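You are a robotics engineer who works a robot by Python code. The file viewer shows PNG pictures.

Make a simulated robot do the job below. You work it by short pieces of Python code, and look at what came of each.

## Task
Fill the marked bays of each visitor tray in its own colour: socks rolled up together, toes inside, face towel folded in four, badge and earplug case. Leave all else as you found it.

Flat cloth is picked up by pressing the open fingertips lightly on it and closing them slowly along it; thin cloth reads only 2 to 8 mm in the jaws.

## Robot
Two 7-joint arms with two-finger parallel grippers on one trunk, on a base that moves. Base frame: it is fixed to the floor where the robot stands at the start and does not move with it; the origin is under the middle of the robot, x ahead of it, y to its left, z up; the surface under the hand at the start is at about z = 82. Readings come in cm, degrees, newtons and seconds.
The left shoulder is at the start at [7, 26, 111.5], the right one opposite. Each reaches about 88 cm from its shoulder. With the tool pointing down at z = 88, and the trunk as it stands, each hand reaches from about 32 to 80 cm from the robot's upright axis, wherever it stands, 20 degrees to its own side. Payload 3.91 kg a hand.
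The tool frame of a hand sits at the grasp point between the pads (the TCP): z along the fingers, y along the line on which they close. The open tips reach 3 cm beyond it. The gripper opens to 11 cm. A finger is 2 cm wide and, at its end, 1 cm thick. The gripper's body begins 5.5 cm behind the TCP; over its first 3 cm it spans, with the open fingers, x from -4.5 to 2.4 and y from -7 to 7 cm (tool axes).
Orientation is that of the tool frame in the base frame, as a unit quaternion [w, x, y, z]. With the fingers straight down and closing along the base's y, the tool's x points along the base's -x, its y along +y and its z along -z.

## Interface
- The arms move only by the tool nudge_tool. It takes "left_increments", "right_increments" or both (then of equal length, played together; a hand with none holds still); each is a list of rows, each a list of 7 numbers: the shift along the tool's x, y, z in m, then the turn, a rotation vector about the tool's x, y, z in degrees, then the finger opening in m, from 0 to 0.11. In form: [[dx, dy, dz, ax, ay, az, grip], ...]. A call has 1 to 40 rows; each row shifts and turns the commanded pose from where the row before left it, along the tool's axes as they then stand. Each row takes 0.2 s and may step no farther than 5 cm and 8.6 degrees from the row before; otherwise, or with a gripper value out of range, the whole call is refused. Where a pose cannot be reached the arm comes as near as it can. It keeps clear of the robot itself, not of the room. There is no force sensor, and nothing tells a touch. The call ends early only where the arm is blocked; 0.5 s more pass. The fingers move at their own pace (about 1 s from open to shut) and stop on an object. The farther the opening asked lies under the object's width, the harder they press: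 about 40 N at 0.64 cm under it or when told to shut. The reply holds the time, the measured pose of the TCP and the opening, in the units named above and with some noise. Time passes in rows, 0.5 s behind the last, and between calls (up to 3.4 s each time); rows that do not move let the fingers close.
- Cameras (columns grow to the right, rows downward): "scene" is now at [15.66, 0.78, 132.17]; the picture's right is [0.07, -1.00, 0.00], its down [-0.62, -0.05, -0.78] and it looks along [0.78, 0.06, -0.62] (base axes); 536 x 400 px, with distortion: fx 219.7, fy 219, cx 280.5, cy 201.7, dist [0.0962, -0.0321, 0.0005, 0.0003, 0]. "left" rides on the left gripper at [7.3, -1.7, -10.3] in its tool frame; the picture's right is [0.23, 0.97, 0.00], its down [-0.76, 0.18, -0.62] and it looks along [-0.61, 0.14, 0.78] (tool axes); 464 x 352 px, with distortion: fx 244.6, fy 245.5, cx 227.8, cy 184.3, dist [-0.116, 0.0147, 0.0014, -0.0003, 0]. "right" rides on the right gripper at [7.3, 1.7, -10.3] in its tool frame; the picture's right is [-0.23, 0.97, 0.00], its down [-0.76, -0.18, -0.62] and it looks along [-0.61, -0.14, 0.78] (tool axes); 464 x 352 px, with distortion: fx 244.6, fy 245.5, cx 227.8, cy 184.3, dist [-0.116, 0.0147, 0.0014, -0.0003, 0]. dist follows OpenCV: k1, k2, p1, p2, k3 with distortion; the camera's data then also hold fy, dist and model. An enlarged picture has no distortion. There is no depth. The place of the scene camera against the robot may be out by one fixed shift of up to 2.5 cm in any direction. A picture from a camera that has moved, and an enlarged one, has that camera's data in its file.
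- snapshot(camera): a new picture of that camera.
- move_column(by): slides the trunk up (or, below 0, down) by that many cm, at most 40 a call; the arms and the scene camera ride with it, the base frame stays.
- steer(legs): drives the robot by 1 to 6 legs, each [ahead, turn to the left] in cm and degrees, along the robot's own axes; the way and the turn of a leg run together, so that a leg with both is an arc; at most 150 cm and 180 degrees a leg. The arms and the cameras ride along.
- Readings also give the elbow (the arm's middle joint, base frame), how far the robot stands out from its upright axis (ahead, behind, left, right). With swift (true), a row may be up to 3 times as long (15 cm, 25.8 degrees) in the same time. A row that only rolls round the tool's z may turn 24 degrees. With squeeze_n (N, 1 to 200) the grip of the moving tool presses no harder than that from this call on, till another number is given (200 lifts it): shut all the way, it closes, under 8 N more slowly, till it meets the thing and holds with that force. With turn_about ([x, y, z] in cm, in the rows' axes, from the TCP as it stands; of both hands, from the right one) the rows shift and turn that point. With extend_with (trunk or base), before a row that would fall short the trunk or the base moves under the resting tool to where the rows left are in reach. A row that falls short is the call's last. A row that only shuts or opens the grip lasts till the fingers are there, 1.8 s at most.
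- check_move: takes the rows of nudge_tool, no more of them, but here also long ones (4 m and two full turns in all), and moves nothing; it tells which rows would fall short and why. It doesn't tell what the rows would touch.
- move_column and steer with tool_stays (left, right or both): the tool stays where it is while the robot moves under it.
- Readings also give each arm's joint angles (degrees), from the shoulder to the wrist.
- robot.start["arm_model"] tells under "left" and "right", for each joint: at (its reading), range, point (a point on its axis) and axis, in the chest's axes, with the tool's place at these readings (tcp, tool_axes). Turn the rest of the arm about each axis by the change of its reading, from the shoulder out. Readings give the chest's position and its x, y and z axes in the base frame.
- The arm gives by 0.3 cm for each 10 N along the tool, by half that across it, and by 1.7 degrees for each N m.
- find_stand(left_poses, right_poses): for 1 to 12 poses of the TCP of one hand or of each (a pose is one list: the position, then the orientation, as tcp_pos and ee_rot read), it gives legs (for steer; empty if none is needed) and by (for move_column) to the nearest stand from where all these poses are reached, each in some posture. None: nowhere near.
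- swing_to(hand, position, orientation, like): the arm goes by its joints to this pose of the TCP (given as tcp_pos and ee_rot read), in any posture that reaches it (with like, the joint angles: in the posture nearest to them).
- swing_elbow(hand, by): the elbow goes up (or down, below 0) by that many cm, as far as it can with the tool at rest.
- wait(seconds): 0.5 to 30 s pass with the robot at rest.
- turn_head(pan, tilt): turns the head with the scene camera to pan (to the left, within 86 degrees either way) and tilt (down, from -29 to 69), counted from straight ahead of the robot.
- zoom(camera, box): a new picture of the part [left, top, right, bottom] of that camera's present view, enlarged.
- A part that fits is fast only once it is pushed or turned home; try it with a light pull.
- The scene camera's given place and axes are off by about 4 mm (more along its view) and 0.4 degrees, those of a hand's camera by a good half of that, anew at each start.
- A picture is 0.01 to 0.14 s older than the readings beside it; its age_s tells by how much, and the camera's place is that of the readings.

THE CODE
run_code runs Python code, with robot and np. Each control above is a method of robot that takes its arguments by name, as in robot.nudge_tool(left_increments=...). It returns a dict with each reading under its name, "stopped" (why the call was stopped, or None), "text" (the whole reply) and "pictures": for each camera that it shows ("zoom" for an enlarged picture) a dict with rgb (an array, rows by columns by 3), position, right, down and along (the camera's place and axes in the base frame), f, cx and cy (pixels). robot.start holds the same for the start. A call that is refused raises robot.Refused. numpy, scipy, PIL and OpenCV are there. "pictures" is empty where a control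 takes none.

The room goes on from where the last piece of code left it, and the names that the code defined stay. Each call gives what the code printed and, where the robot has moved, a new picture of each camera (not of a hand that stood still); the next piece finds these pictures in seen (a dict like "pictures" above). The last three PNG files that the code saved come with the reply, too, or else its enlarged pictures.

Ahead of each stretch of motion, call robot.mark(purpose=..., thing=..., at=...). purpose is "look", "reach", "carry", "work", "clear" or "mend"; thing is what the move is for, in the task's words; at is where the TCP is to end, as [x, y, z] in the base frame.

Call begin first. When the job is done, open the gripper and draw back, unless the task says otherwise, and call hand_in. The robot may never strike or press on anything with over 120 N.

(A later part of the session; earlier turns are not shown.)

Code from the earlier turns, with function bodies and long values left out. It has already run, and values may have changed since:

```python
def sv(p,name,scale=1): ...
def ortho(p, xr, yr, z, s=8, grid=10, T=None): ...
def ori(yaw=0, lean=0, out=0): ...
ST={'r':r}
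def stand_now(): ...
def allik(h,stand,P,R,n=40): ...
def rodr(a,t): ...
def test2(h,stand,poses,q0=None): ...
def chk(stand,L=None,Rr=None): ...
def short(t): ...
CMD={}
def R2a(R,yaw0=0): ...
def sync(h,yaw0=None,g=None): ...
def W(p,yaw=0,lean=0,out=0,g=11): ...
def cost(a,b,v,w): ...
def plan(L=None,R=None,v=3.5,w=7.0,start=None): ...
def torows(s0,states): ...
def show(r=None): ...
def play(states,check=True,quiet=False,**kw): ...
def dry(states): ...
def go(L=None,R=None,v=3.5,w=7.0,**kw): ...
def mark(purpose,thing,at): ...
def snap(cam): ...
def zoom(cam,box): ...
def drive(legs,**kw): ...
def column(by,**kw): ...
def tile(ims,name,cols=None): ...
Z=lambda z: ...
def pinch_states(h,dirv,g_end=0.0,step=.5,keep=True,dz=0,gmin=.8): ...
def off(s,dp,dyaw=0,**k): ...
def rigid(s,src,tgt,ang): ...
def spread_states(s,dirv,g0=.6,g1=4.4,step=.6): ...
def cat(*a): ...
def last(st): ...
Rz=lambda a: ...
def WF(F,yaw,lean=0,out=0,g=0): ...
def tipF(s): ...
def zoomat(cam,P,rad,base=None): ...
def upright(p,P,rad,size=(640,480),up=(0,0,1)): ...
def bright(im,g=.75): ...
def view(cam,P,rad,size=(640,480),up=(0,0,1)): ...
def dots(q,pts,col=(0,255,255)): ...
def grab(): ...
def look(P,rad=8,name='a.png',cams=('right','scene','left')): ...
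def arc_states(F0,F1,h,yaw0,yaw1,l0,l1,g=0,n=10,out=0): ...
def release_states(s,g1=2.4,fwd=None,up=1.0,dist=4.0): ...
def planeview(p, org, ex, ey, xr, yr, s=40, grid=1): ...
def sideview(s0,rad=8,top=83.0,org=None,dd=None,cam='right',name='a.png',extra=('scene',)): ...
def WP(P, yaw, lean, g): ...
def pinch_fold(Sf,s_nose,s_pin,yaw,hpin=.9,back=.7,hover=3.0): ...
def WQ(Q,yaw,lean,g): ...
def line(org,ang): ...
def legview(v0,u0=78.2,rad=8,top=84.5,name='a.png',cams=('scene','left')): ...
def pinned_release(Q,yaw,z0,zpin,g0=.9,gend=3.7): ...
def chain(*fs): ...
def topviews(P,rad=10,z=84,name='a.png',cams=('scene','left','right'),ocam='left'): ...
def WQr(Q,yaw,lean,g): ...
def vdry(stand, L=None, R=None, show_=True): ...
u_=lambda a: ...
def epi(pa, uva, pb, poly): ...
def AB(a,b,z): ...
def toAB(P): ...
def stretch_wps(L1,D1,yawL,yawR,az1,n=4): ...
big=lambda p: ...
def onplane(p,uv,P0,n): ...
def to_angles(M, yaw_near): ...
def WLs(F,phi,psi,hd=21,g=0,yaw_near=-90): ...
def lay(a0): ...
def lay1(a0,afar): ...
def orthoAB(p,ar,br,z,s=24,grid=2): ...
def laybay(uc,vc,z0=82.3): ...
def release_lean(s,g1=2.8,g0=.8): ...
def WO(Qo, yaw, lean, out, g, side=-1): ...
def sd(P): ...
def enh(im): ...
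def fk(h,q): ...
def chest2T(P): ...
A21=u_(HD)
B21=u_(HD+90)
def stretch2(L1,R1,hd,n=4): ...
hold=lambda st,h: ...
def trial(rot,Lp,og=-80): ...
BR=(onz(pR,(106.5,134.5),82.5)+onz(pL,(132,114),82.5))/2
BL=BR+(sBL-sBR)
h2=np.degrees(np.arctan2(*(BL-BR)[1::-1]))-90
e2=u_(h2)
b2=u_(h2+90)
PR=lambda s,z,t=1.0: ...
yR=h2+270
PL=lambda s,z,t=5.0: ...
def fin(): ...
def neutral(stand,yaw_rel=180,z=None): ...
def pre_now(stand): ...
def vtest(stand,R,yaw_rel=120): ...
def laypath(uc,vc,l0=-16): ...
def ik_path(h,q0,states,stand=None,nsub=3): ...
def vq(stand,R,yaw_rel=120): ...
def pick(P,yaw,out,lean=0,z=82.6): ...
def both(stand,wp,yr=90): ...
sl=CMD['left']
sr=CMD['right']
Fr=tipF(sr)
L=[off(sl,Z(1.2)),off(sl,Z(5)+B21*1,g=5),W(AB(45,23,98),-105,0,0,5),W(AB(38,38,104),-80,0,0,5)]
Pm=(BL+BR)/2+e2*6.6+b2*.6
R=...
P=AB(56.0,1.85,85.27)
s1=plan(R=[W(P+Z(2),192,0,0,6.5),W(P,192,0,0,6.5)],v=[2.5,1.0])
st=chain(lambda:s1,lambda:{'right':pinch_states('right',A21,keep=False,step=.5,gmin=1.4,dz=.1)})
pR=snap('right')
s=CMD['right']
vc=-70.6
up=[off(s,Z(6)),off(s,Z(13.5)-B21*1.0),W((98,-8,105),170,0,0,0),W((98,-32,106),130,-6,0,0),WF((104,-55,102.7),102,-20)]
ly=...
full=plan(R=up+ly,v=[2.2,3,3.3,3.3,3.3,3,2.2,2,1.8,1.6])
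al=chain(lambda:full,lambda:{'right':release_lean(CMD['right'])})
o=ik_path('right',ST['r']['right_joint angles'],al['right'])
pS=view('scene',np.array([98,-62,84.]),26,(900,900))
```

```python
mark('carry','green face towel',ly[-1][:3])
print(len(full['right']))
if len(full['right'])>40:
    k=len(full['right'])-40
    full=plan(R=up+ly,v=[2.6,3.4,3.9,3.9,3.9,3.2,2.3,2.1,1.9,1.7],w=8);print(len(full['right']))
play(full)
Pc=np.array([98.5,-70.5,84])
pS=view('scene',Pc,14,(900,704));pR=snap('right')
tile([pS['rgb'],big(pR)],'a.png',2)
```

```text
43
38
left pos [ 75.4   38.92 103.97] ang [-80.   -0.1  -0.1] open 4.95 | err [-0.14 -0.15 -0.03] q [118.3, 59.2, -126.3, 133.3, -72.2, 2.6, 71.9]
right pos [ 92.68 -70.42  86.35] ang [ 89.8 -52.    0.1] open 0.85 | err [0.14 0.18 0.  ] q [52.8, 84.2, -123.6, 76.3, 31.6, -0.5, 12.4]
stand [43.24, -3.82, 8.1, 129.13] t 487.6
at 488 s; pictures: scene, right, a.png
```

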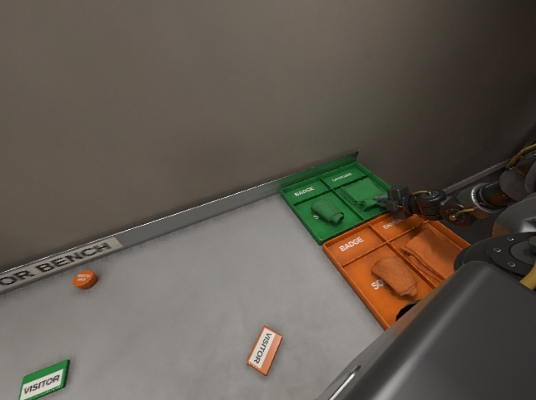

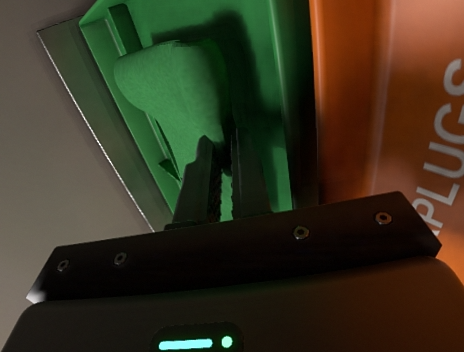

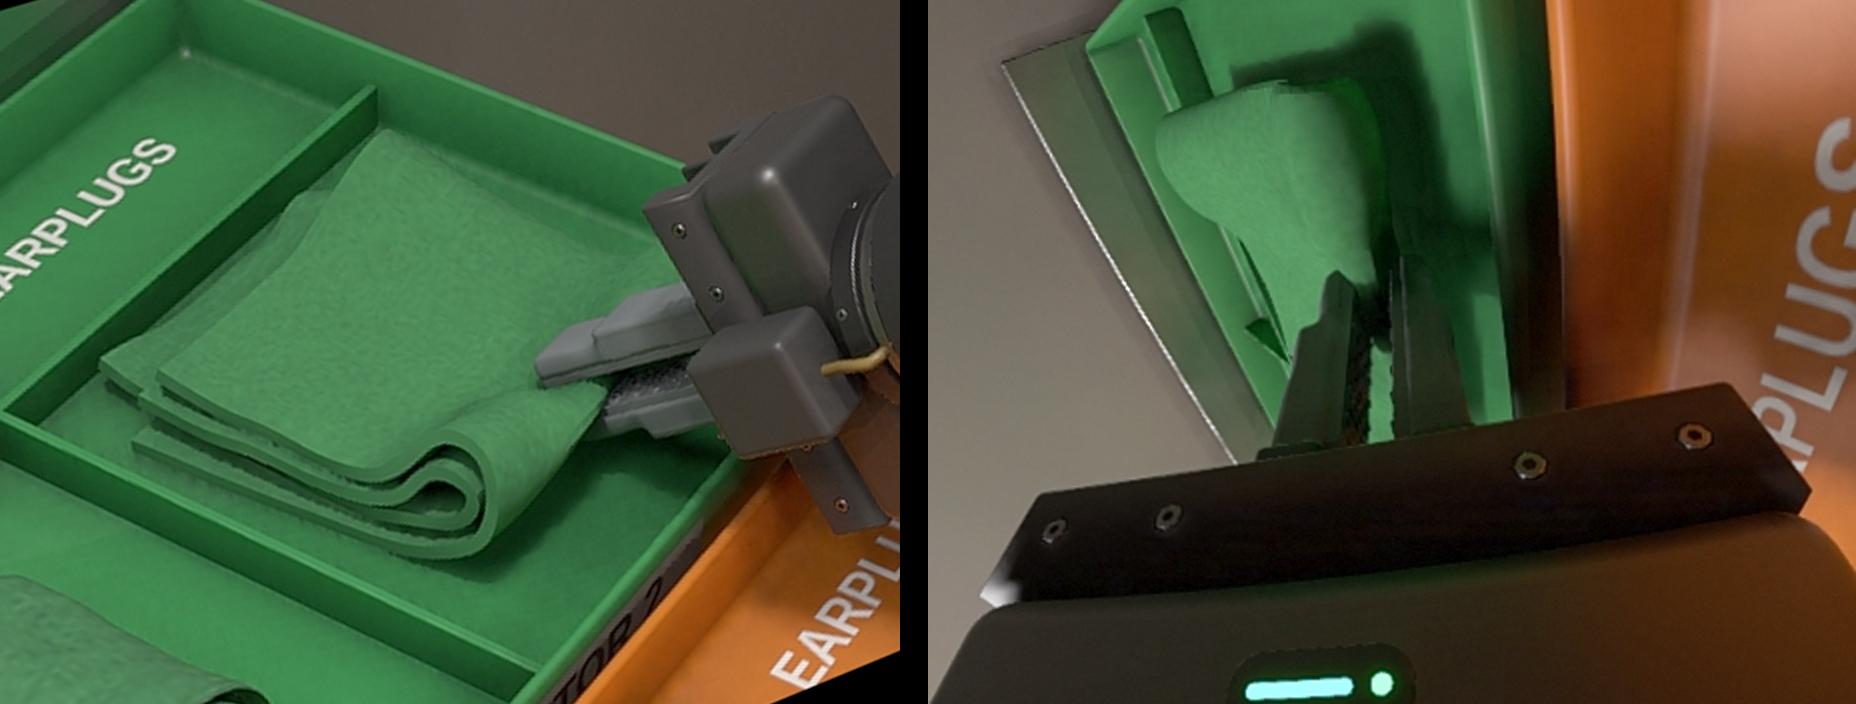

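```python
def release_lean2(s,g1=2.8,g0=.85):
    M=ori(*s[3:6]);yv=M[:,1]*(1 if M[2,1]>0 else -1);f=M[:,2];hb=-np.r_[f[:2],0]/np.linalg.norm(f[:2])
    ro=[off(s,yv*(g-g0)/2,g=g) for g in np.linspace(g0,g1,4)[1:]]
    b=ro[-1]
    ro+=[off(b,hb*d+Z(z)) for d,z in ((.6,.3),(1.6,1.0),(2.9,2.1),(4.2,3.5))]
    return np.array(ro)
s0={'right':np.array([WF((94.5,vc,84.55),90,-52),WF((93.9,vc,84.7),90,-51),WF((93.7,vc,84.75),90,-51)])}
st=chain(lambda:s0,lambda:{'right':release_lean2(CMD['right'])},lambda:plan(R=[WF((89.2,-69,93),90,-40,0,3.5),W((90,-56,100),78,-15,0,7),W((90.5,-38,102),62,0,0,10.5)],v=3.5,w=8))
dry(st)
mark('clear','green face towel',st['right'][-1][:3])
play(st)
pS=view('scene',Pc,14,(900,704));z1=view('scene',np.array([99,-63,83.5]),9,(900,704))
tile([pS['rgb'],z1['rgb'],ortho(pS,(86,112),(-84,-58),83.3,s=27,grid=2)],'a.png',2)
```

```text
23 rows every row is in reach
left pos [ 75.42  38.92 103.96] ang [-80.   -0.1  -0.1] open 4.95 | err [-0.12 -0.15 -0.04] q [118.1, 59.4, -125.8, 133.4, -72.6, 2.7, 72.0]
right pos [ 90.69 -38.   101.96] ang [61.8  0.2 -0.3] open 10.48 | err [ 0.19  0.   -0.04] q [108.1, 60.5, -116.9, 120.5, -76.2, 2.3, 94.3]
stand [43.27, -3.79, 8.1, 129.06] t 493.3
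at 493 s; pictures: scene, right, a.png
```

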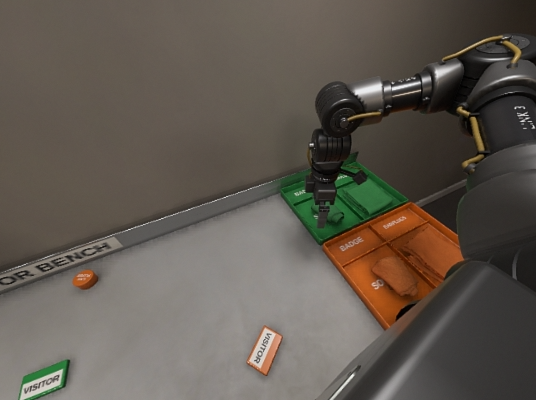

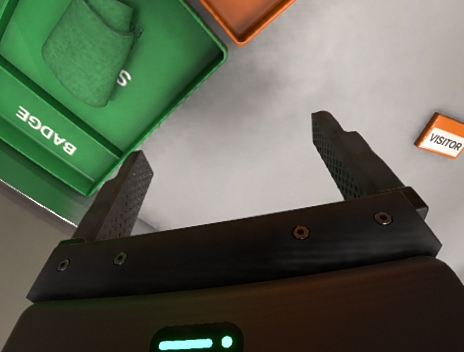

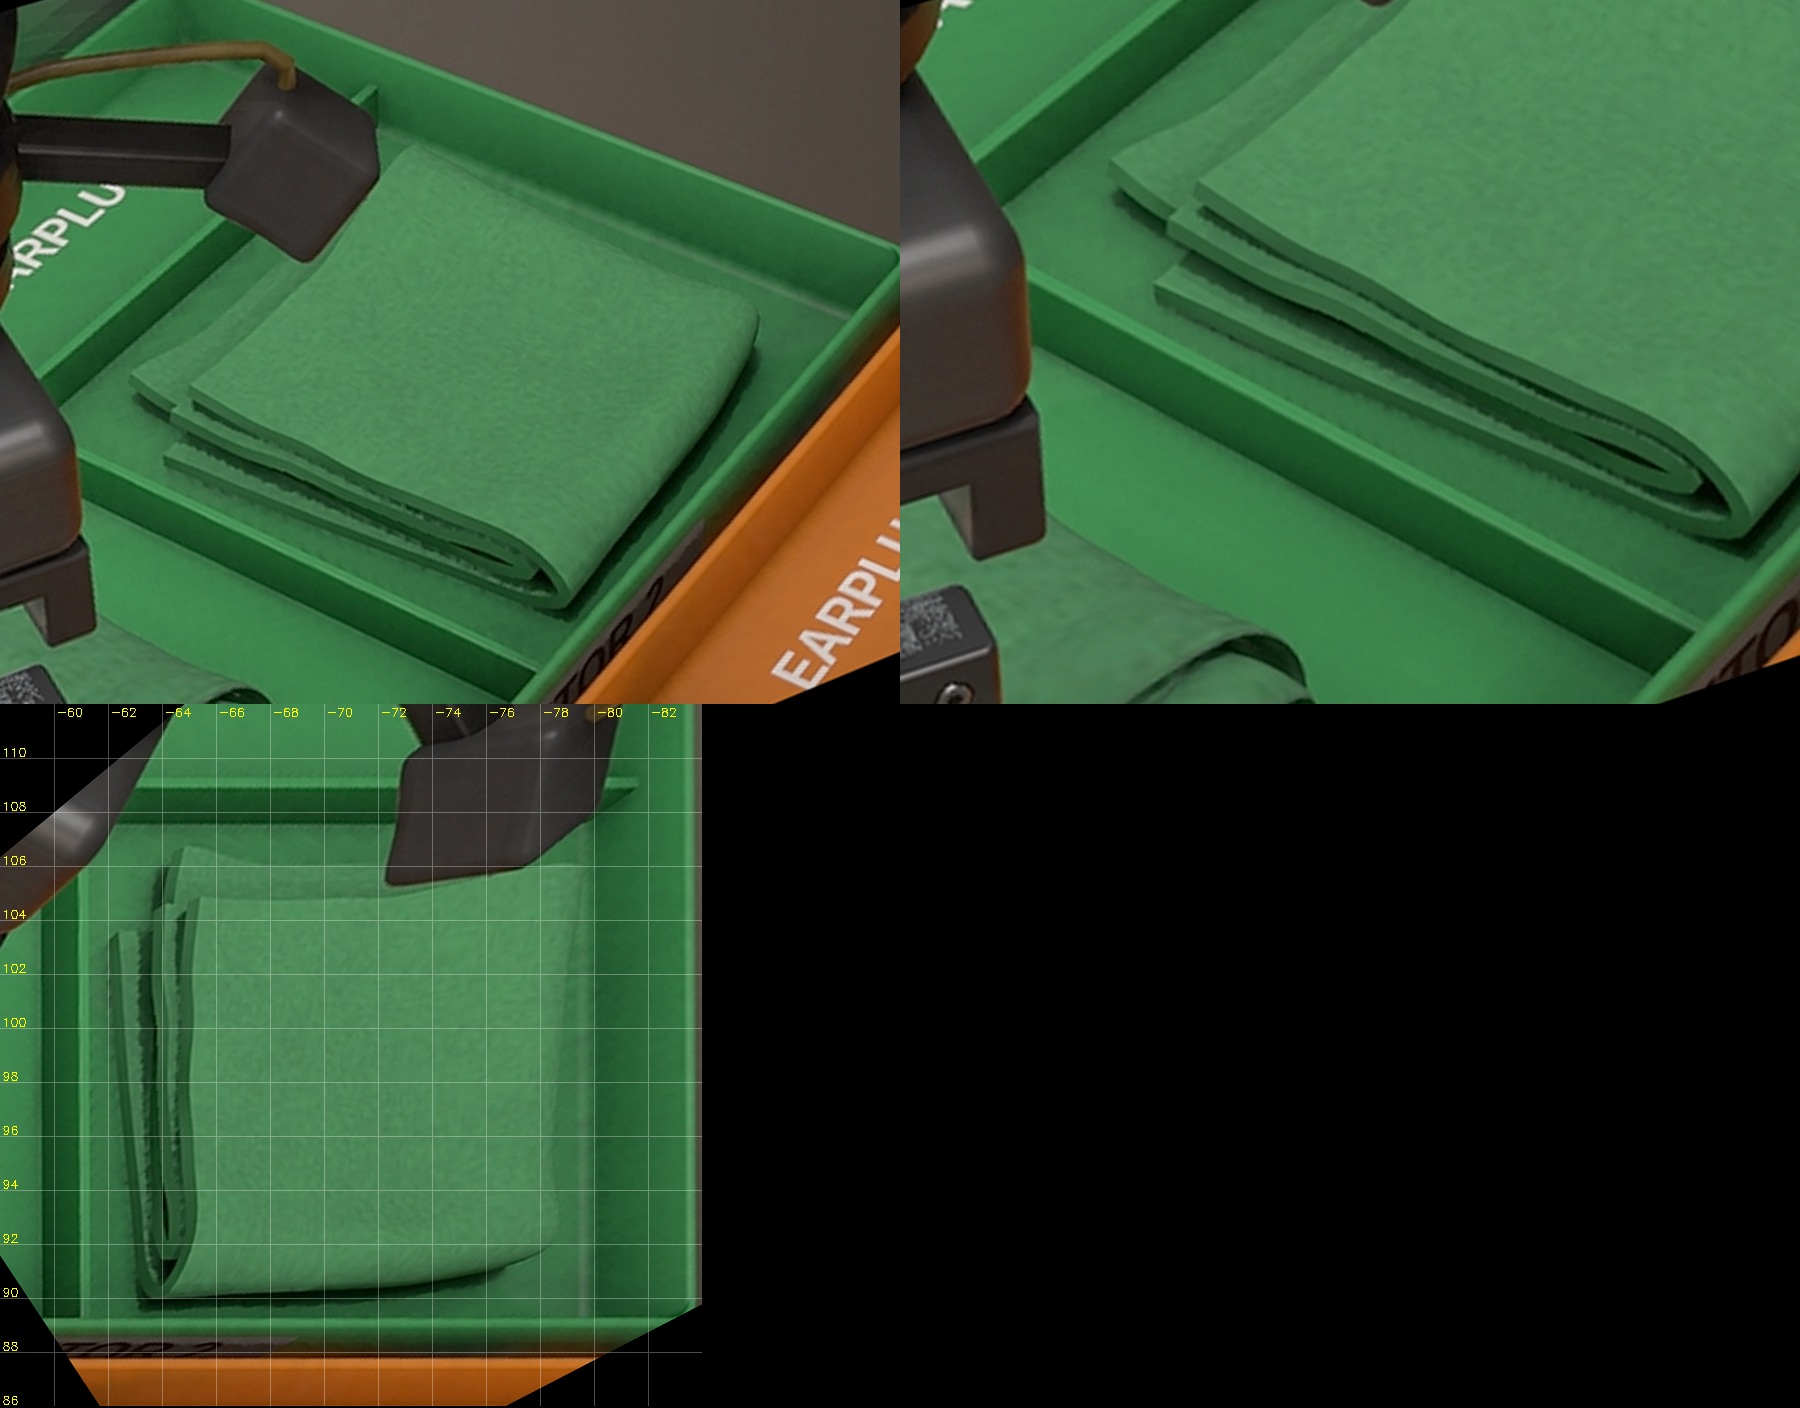

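```python
Pb=np.array([71,-10.6,83])
a1=view('scene',Pb,7,(700,700));a2=view('right',Pb,7,(700,700))
tile([a1['rgb'],a2['rgb'],ortho(a1,(64,78),(-18,-4),83.2,s=50,grid=1),ortho(a2,(64,78),(-18,-4),83.2,s=50,grid=1)],'a.png',2)
```

```text
at 493 s; pictures: a.png
```

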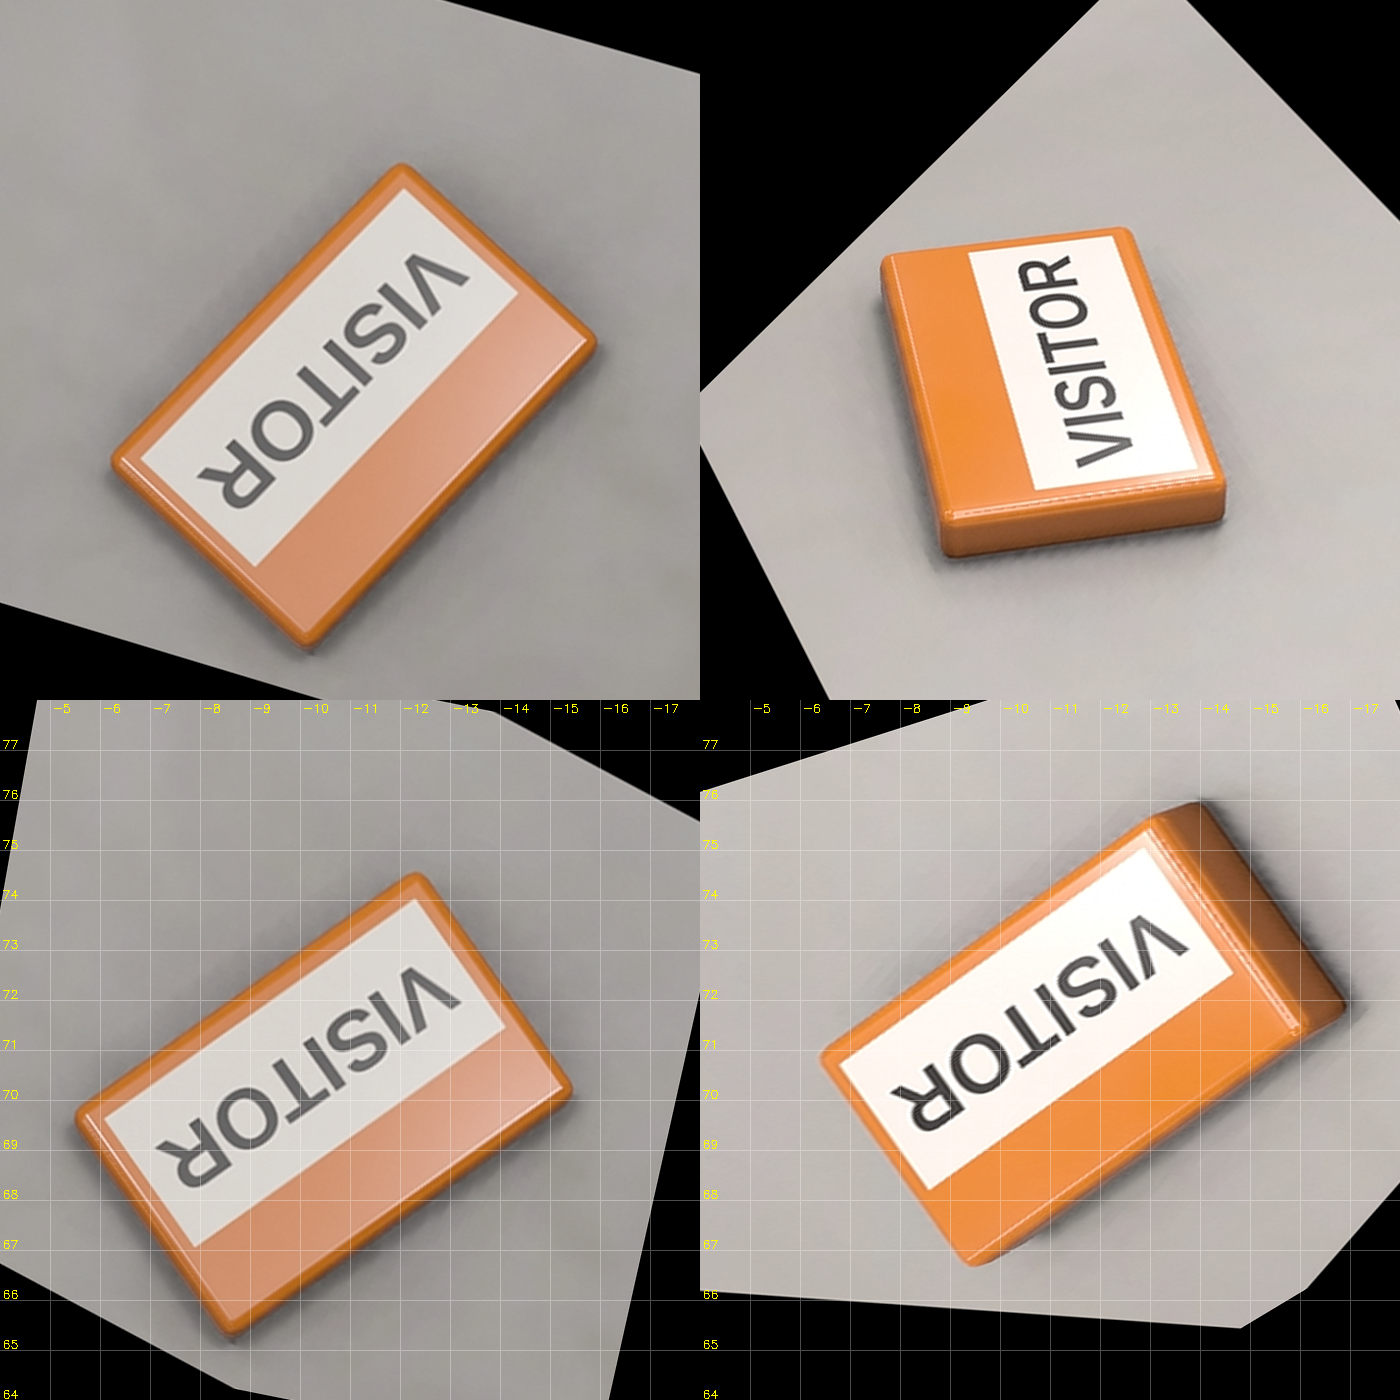

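```python
OB=np.array([71.1,-11.0,0]);NB=np.array([83.1,-50.2,0])
def trip(P,y0,Q,y1,out,lean=0,g0=10.5,z0=82.2,z1=82.55,via=None,h=9):
    a=[WF(P+Z(z0+h),y0,lean,out,g0),WF(P+Z(z0),y0,lean,out,g0)]
    b=[WF(P+Z(z0+h),y0,lean,out,0)]+(via or [])+[WF(Q+Z(z1+h+1),y1,lean,out,0),WF(Q+Z(z1),y1,lean,out,0)]
    return a,b
qR=ST['r']['right_joint angles']
for y0,y1,out in ((35.8,0,0),(35.8,0,-15),(35.8,0,-28),(215.8,180,0),(215.8,180,15),(215.8,180,28)):
    a,b=trip(OB,y0,NB,y1,out)
    pre=[W((86,-24,100),(62+y0)/2,0,0,10.5)]
    st=plan(R=pre+a+b,v=4.5,w=8);print(y0,out,end=' ');dry(st)
```

```text
35.8 0 39 rows right hand would fall short: row 9, 10, 11, 12 (row 9: joint 3, 7 at its end; short by 1.0 cm and 1.0 degrees; another posture of the arm reaches the last pose)
35.8 -15 39 rows right hand would fall short: row 9, 10, 11, 12 (row 9: joint 3, 7 at its end; short by 0.7 cm and 1.0 degrees; another posture of the arm reaches the last pose)
35.8 -28 39 rows right hand would fall short: row 10 (row 10: joint 5, 7 at its end; short by 1.9 cm and 3.0 degrees; another posture of the arm reaches the last pose)
215.8 0 55 rows right hand would fall short: row 21, 22, 23, 24, 25, 26 (row 21: joint 3, 4 at its end; short by 2.1 cm and 2.0 degrees; another posture of the arm reaches the last pose)
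215.8 15 55 rows every row is in reach
215.8 28 56 rows every row is in reach
at 493 s; pictures: scene
```

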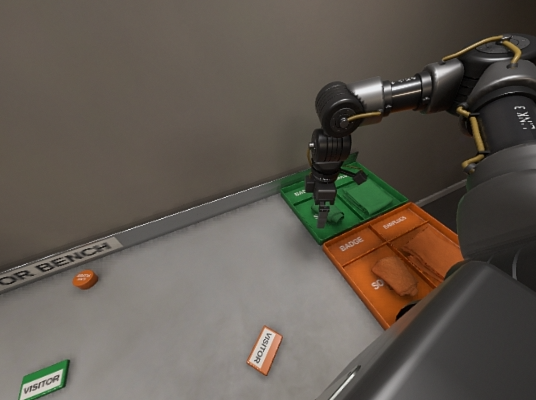

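```python
for out in (8,11,14):
    a,b=trip(OB,215.8,NB,180,out,z0=82.35,z1=82.7)
    pre=[W((87,-24,100),135,0,0,10.5)]
    st=plan(R=pre+a+b,v=4.5,w=8);print(out,end=' ');dry(st);print(np.round(ik_path('right',qR,st['right'])[:,:7].max(0)),np.round(ik_path('right',qR,st['right'])[:,:7].min(0)))
```

```text
8 55 rows every row is in reach
[ 108.   78. -108.  144.  -63.    2.   93.] [  75.    5. -121.  104.  -77.  -20.  -53.]
11 55 rows every row is in reach
[ 108.   76. -108.  142.  -65.    3.   93.] [  75.    5. -125.  101.  -78.  -16.  -53.]
14 55 rows every row is in reach
[ 108.   73. -107.  139.  -66.    6.   93.] [  76.    6. -128.   99.  -78.  -12.  -53.]
at 493 s; pictures: scene
```

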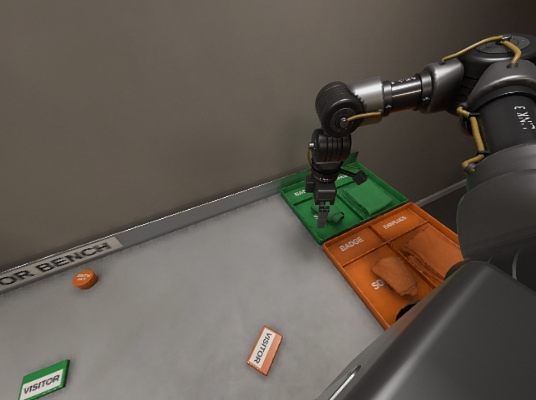

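```python
out=12
st=plan(R=[W((87,-24,100),135,0,3,10.5),WF(OB+Z(88.5),215.8,0,out,10.5)],v=4.5,w=8.2)
mark('reach','orange badge',st['right'][-1][:3])
play(st)
pR=snap('right')
tile([big(pR),bright(ortho(pR,(64,78),(-18,-4),82.9,s=50,grid=1))],'a.png',2)
```

```text
left pos [ 75.4   38.96 103.95] ang [-80.   -0.1  -0.1] open 4.95 | err [-0.14 -0.11 -0.05] q [118.0, 59.3, -125.9, 133.3, -72.5, 2.6, 71.9]
right pos [ 71.7  -11.01  91.56] ang [215.8  -0.1  12.2] open 10.48 | err [ 0.09 -0.38  0.13] q [87.8, 4.2, -118.1, 130.5, -67.9, -7.5, 5.0]
stand [43.23, -3.77, 8.1, 129.09] t 497.9
at 498 s; pictures: scene, right, a.png
```

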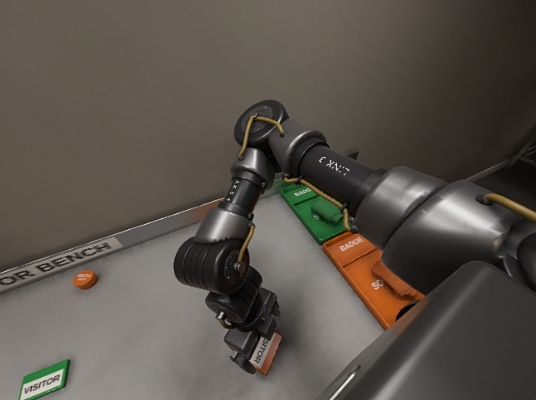

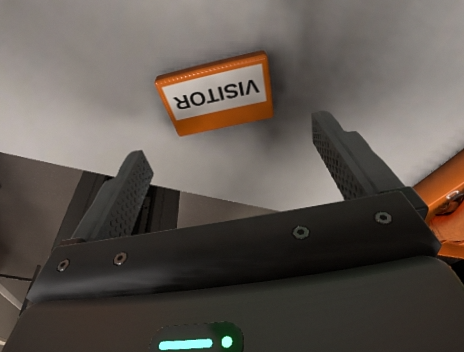

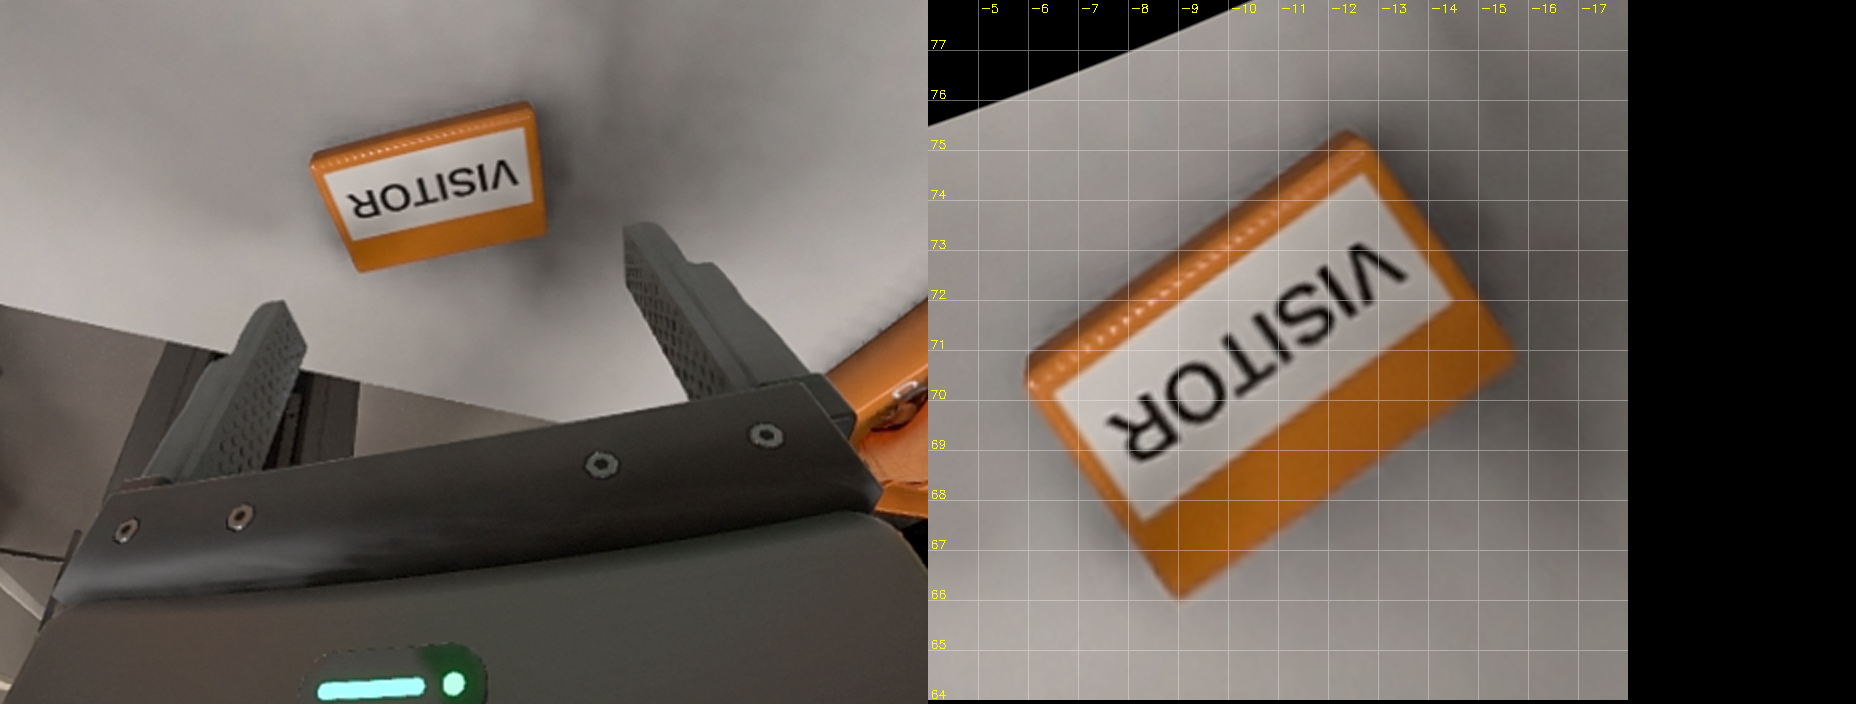

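```python
Pg=np.array([70.7,-10.55,0])
s1=plan(R=[WF(Pg+Z(84),215.8,0,out,10.3),WF(Pg+Z(82.27),215.8,0,out,10.0)],v=[2.0,1.0])
b=s1['right'][-1]
st=cat(s1,{'right':np.array([off(b,[0,0,0],g=9.2),off(b,[0,0,0],g=8.6),off(b,[0,0,0],g=7.8),off(b,[0,0,0],g=7.8)])})
mark('reach','orange badge',b[:3])
play(st)
pR=snap('right');sv(pR,'a.png',2)
```

```text
left pos [ 75.41  38.94 103.96] ang [-80.   -0.1  -0.1] open 4.95 | err [-0.13 -0.13 -0.04] q [117.8, 59.3, -125.9, 133.3, -72.4, 2.4, 71.9]
right pos [ 71.34 -10.25  85.31] ang [215.8  -0.3  12.2] open 8.39 | err [ 0.14 -0.07  0.11] q [79.9, 2.9, -123.5, 121.6, -65.3, -13.7, -1.8]
stand [43.27, -3.76, 8.1, 129.25] t 500.9
at 501 s; pictures: scene, right, a.png
```

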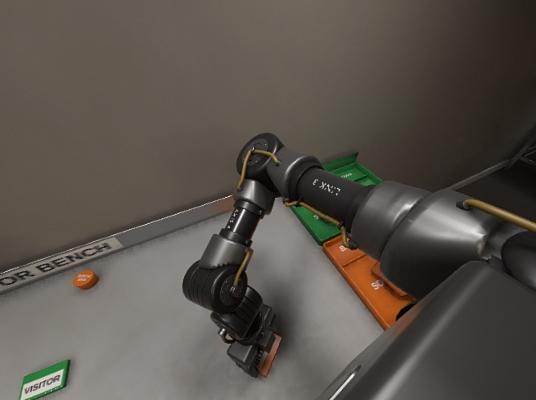

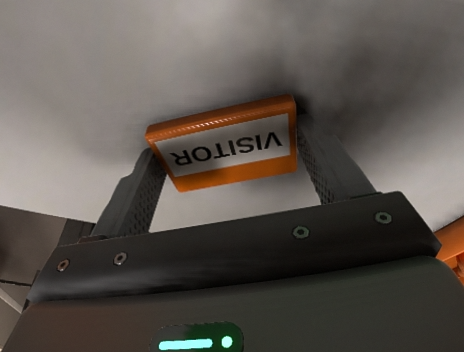

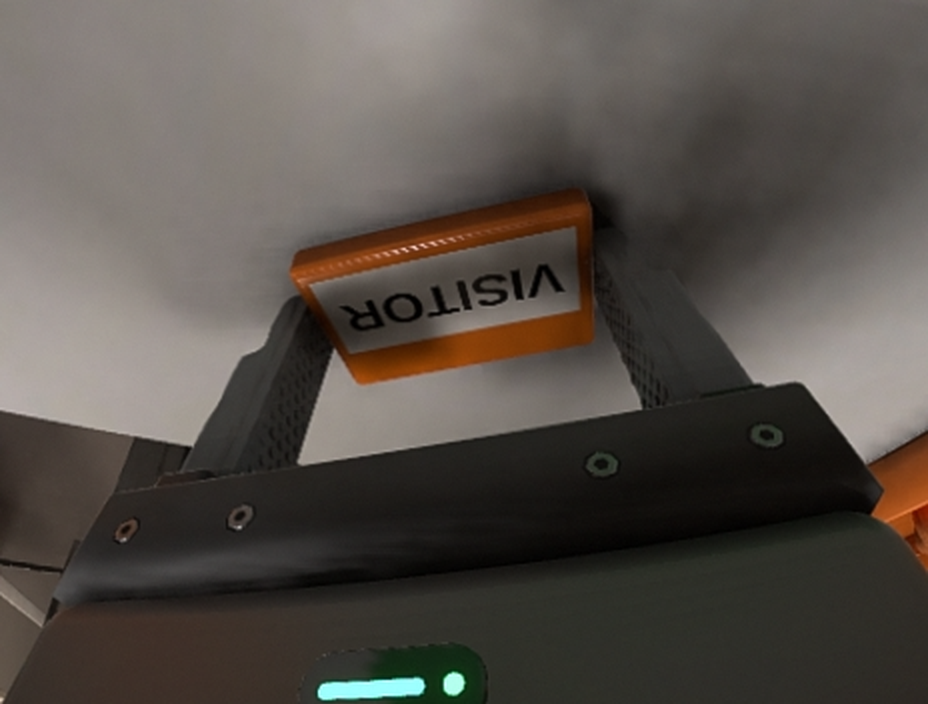

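```python
G=7.8
R=[WF(Pg+np.array([.5,-.5,87.5]),214,0,out,G),WF((78,-26,92),198,0,out,G),WF((83,-45,91),182,0,out,G),WF(NB+Z(87),180,0,out,G)]
st=plan(R=R,v=[2.2,3.5,3.5,2]);dry(st)
mark('carry','orange badge',WF(NB+Z(82.6),180,0,out)[:3])
play(st)
pR=snap('right');pS=view('scene',NB+Z(84),10,(800,704))
tile([big(pR),pS['rgb'],bright(ortho(pR,(75,91),(-62,-38),85,s=36,grid=1))],'a.png',2)
```

```text
19 rows every row is in reach
left pos [ 75.39  38.88 103.98] ang [-80.   -0.1  -0.1] open 4.95 | err [-0.15 -0.19 -0.02] q [117.9, 59.4, -125.9, 133.3, -72.5, 2.5, 71.9]
right pos [ 83.9  -50.39  89.76] ang [180.3  -0.1  12.1] open 8.38 | err [ 0.18 -0.19 -0.17] q [93.4, 71.7, -124.8, 104.7, -68.4, 1.1, -51.0]
stand [43.24, -3.76, 8.1, 129.18] t 505.1
at 505 s; pictures: scene, right, a.png
```

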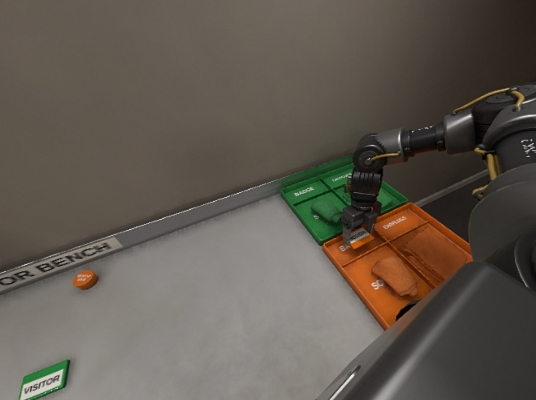

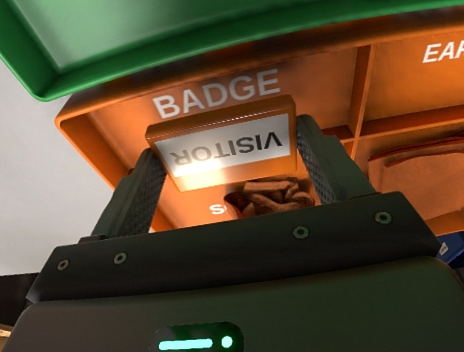

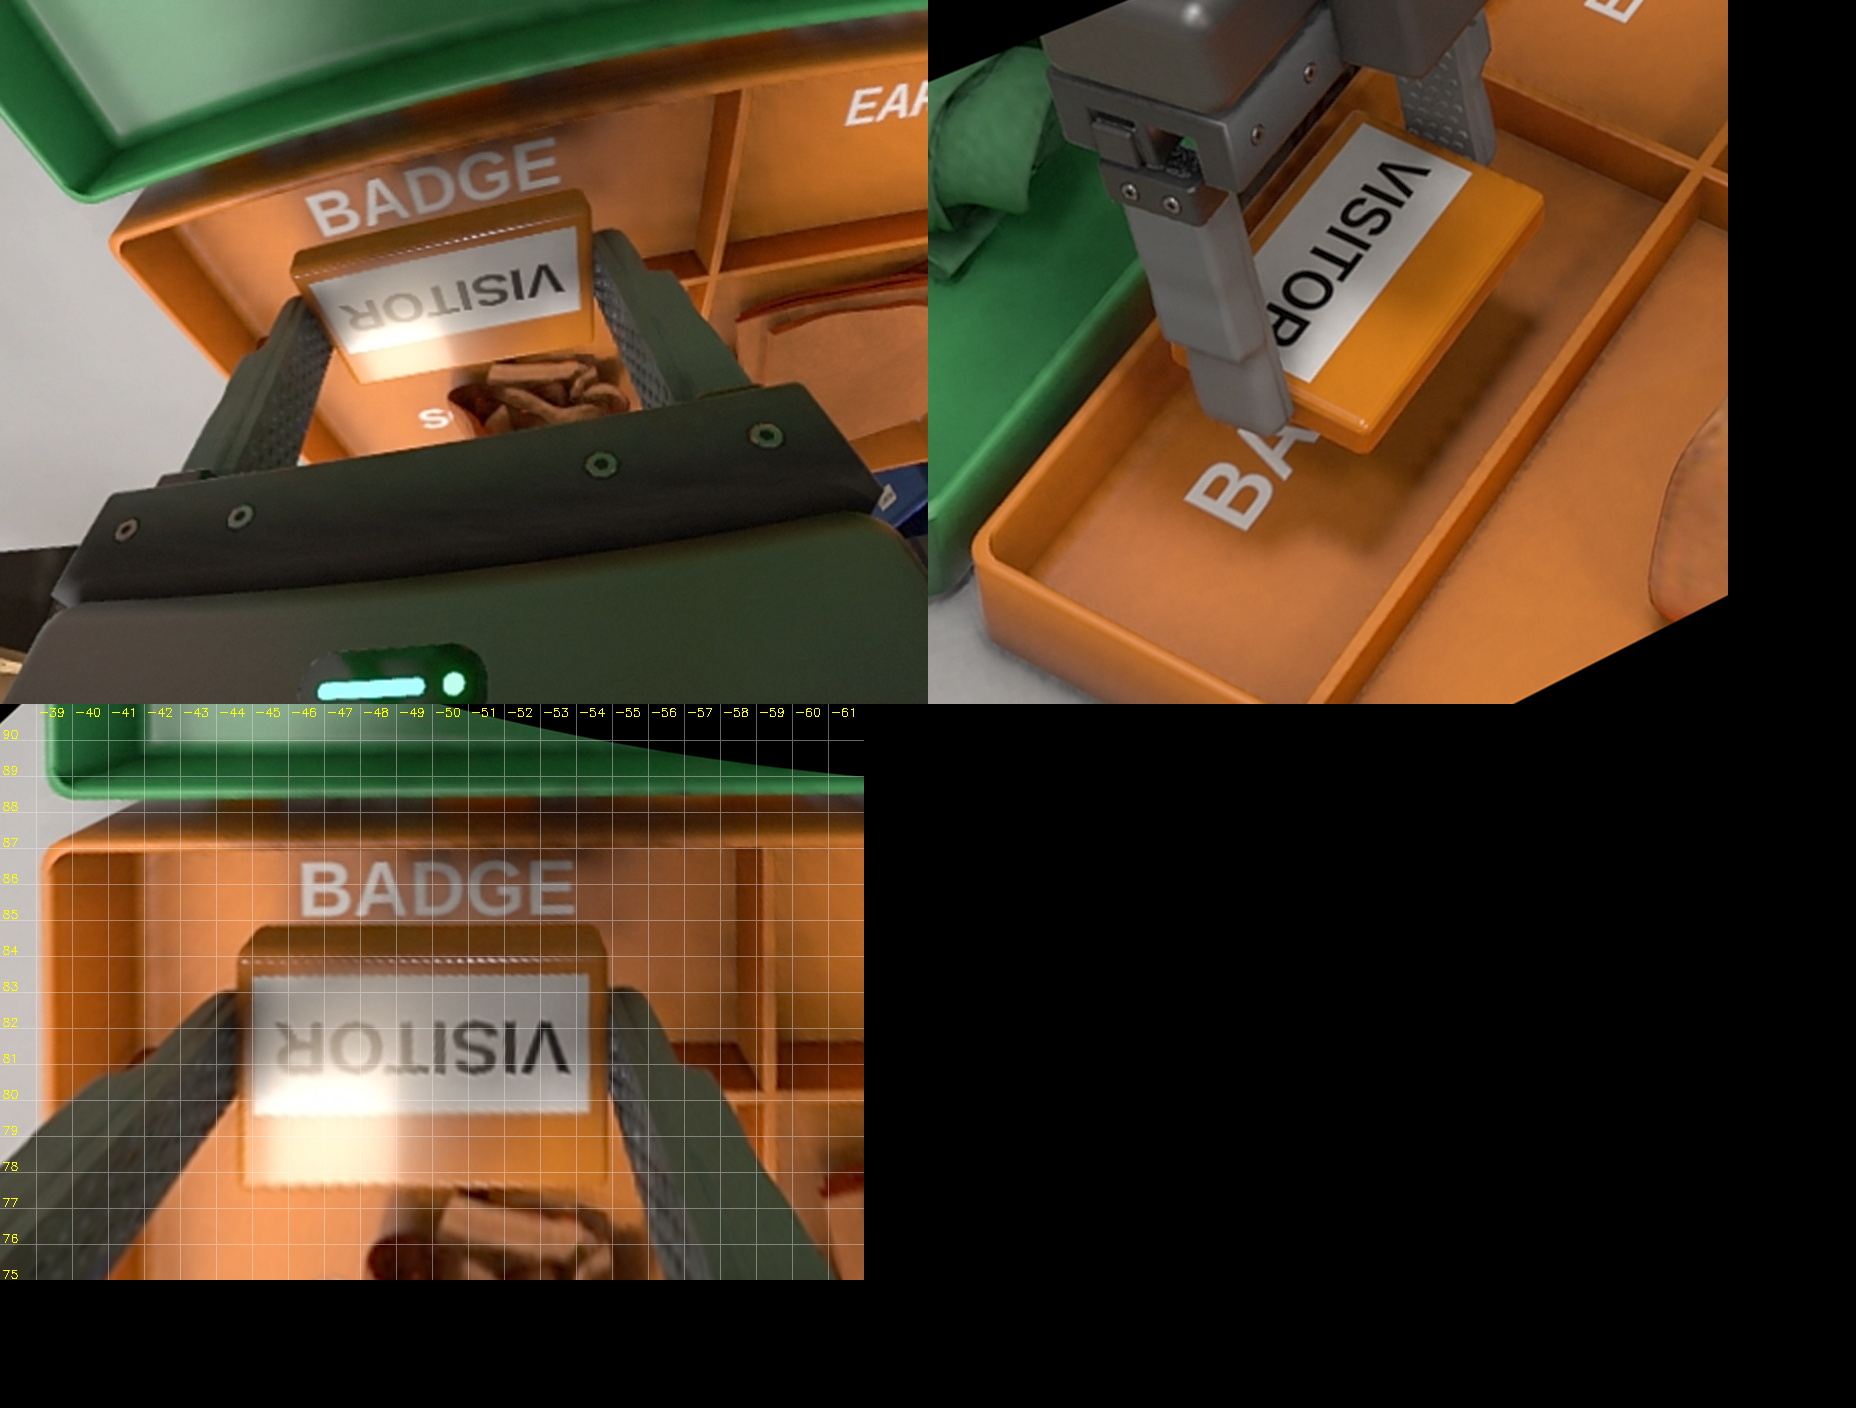

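```python
s1=plan(R=[WF(NB+Z(84),180,0,out,G),WF(NB+Z(82.8),180,0,out,G)],v=[1.6,.7])
b=s1['right'][-1]
s2={'right':np.array([b,off(b,[0,0,0],g=8.8),off(b,[0,0,0],g=9.8),off(b,[0,0,0],g=10.0)])}
mark('carry','orange badge',b[:3])
play(cat(s1,s2))
pR=snap('right');pS=view('scene',NB+Z(84),10,(800,704))
tile([big(pR),pS['rgb']],'a.png',2)
```

```text
left pos [ 75.41  38.92 103.97] ang [-80.   -0.1  -0.1] open 4.95 | err [-0.13 -0.15 -0.03] q [117.7, 59.3, -125.9, 133.3, -72.3, 2.3, 71.9]
right pos [ 84.08 -50.18  85.76] ang [180.3  -0.1  12.1] open 9.78 | err [0.36 0.02 0.03] q [83.6, 69.2, -121.1, 100.0, -63.3, -0.9, -52.8]
stand [43.23, -3.88, 8.1, 129.36] t 508.2
at 508 s; pictures: scene, right, a.png
```

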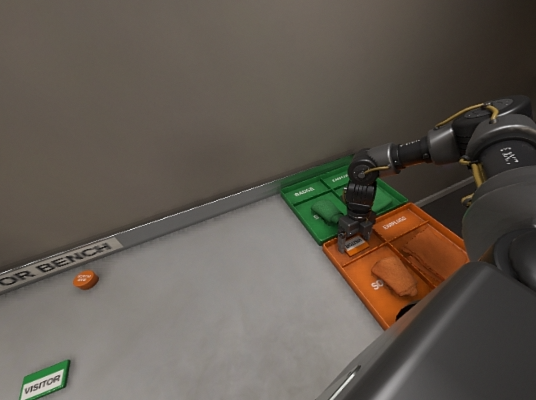

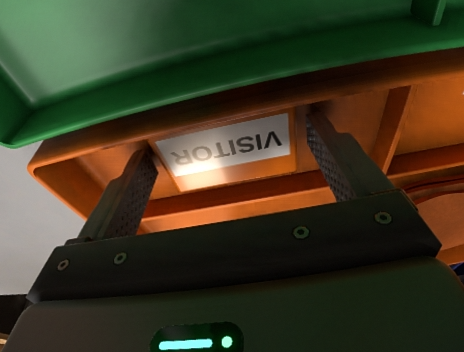

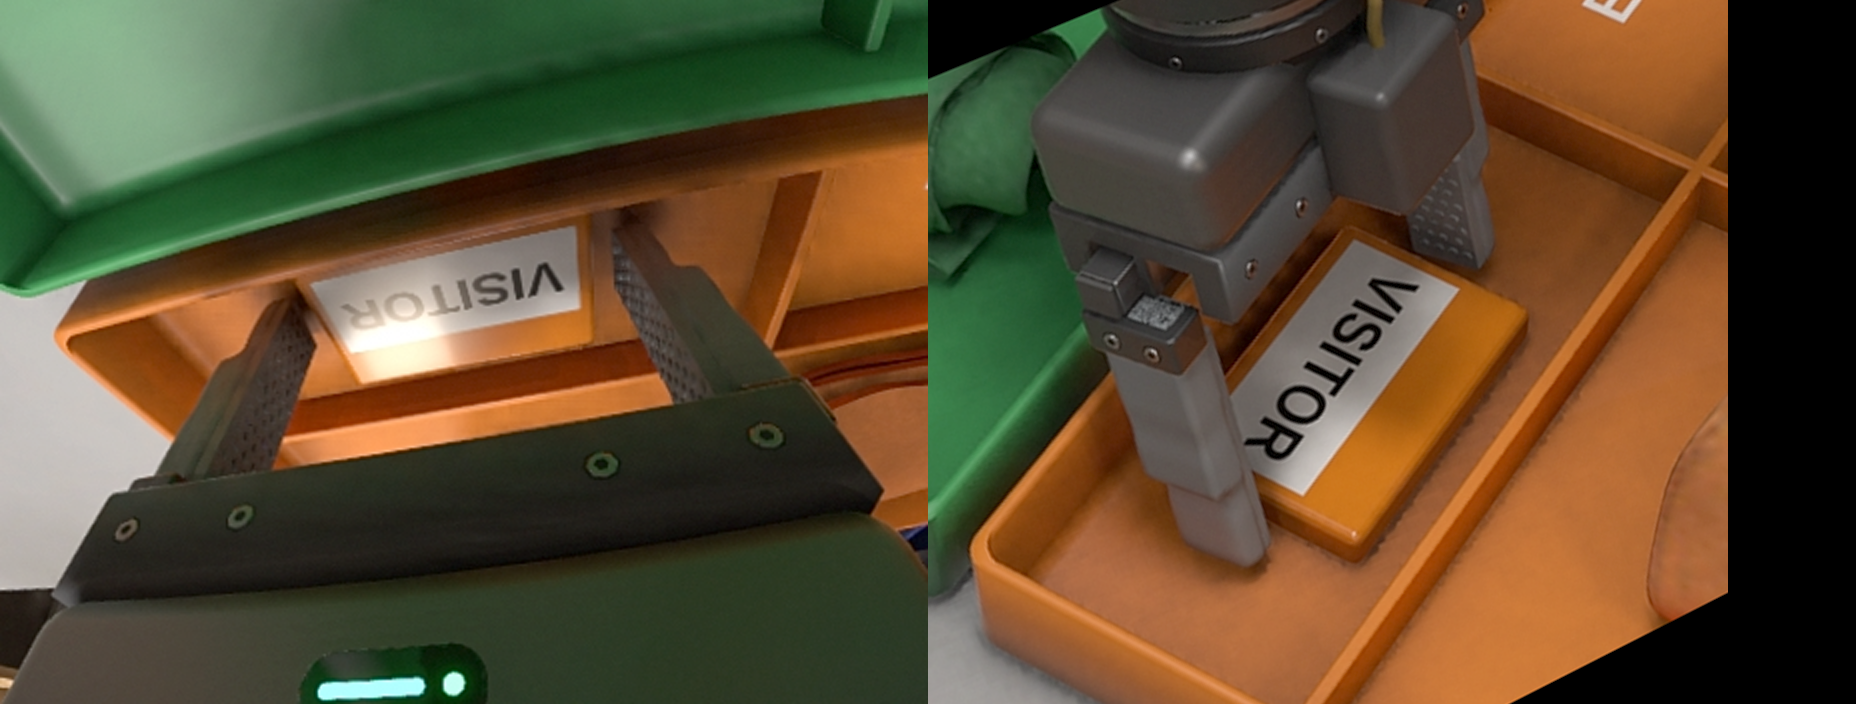

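```python
def rot_about(s,dh):
    u,v,hd,zc=stand_now();c=np.array([u,v,0]);t=np.array(s,float).copy()
    t[:3]=c+Rz(dh)@(t[:3]-c);t[3]+=dh;return t
def vseq(segs,verbose=False):
    # segs: list of (heading, waypoints); all mapped to the present heading, one path
    h0=stand_now()[2];wp=[]
    for hd,w in segs: wp+=[rot_about(s,h0-hd) for s in w]
    st=plan(R=wp,v=4.5,w=8)['right'];k=max(1,int(np.ceil(len(st)/39)));sub=np.vstack([st[k-1::k],st[-1:]])
    t=short(robot.check_move(right_increments=torows(CMD['right'],sub[-40:] if len(sub)>40 else sub))['text'])
    o=ik_path('right',ST['r']['right_joint angles'],st)
    return ('OK' if 'every row' in t else t[28:150])+' n=%d/%d q4min %.0f q2 %.0f..%.0f q7 %.0f..%.0f err %.1f'%(len(sub),len(st),o[:,3].min(),o[:,1].min(),o[:,1].max(),o[:,6].min(),o[:,6].max(),o[:,7].max())
GB=np.array([88.8,34.3,0]);FB=np.array([113.4,-50.2,0]);OC=np.array([111.5,27.8,0]);GC=np.array([62.7,31,0]);NE=np.array([83.15,-70.5,0]);FE=np.array([113.4,-70.5,0])
lift=[off(CMD['right'],Z(7)),W((90,-32,101),175,0,5,10.3)]
for hd in (22,30,38):
    for out in (-10,-20):
        a=[WF(GB+Z(91),180,0,out),WF(GB+Z(82.4),180,0,out),WF(GB+Z(91),180,0,out)]
        b=[WF((102,-10,96),180,0,out),WF(FB+Z(92),180,0,out),WF(FB+Z(82.8),180,0,out)]
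        print(hd,out,'pick',vseq([(8.1,lift),(hd,a)]),'\n      place',vseq([(8.1,lift),(hd,b[1:])]))
```

```text
22 -10 pick  row 20, 21, 22, 23, 24, 27 (row 20: joint 2 at its end; short by 0.4 cm and 0.0 degrees; no clear posture reaches the las n=31/30 q4min 30 q2 -23..74 q7 -117..17 err 9.2 
      place OK n=25/24 q4min 59 q2 52..74 q7 -70..-11 err 0.0
22 -20 pick  row 21, 22, 23, 24, 26, 28 (row 21: joint 2, 5 at its end; short by 3.2 cm and 2.0 degrees; no clear posture reaches the  n=31/30 q4min 36 q2 -23..74 q7 -102..22 err 8.8 
      place OK n=25/24 q4min 72 q2 52..80 q7 -67..-11 err 0.0
30 -10 pick  row 21, 22, 23, 25 (row 21: joint 2 at its end; short by 1.6 cm and 1.0 degrees; no clear posture reaches the last pose f n=29/28 q4min 25 q2 -23..74 q7 -110..18 err 2.7 
      place OK n=27/26 q4min 66 q2 52..87 q7 -72..-10 err 0.0
30 -20 pick  row 21, 22, 23 (row 21: joint 2, 5 at its end; short by 1.7 cm and 1.0 degrees; no clear posture reaches the last pose fr n=29/28 q4min 33 q2 -23..74 q7 -78..24 err 3.0 
      place OK n=27/26 q4min 76 q2 52..94 q7 -70..-10 err 0.0
38 -10 pick OK n=27/26 q4min 34 q2 -19..74 q7 -52..21 err 0.0 
      place OK n=29/28 q4min 54 q2 52..118 q7 -106..-9 err 0.0
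38 -20 pick OK n=27/26 q4min 38 q2 -20..74 q7 -52..28 err 0.0 
      place OK n=29/28 q4min 70 q2 52..120 q7 -100..-9 err 0.0
at 508 s; pictures: scene
```

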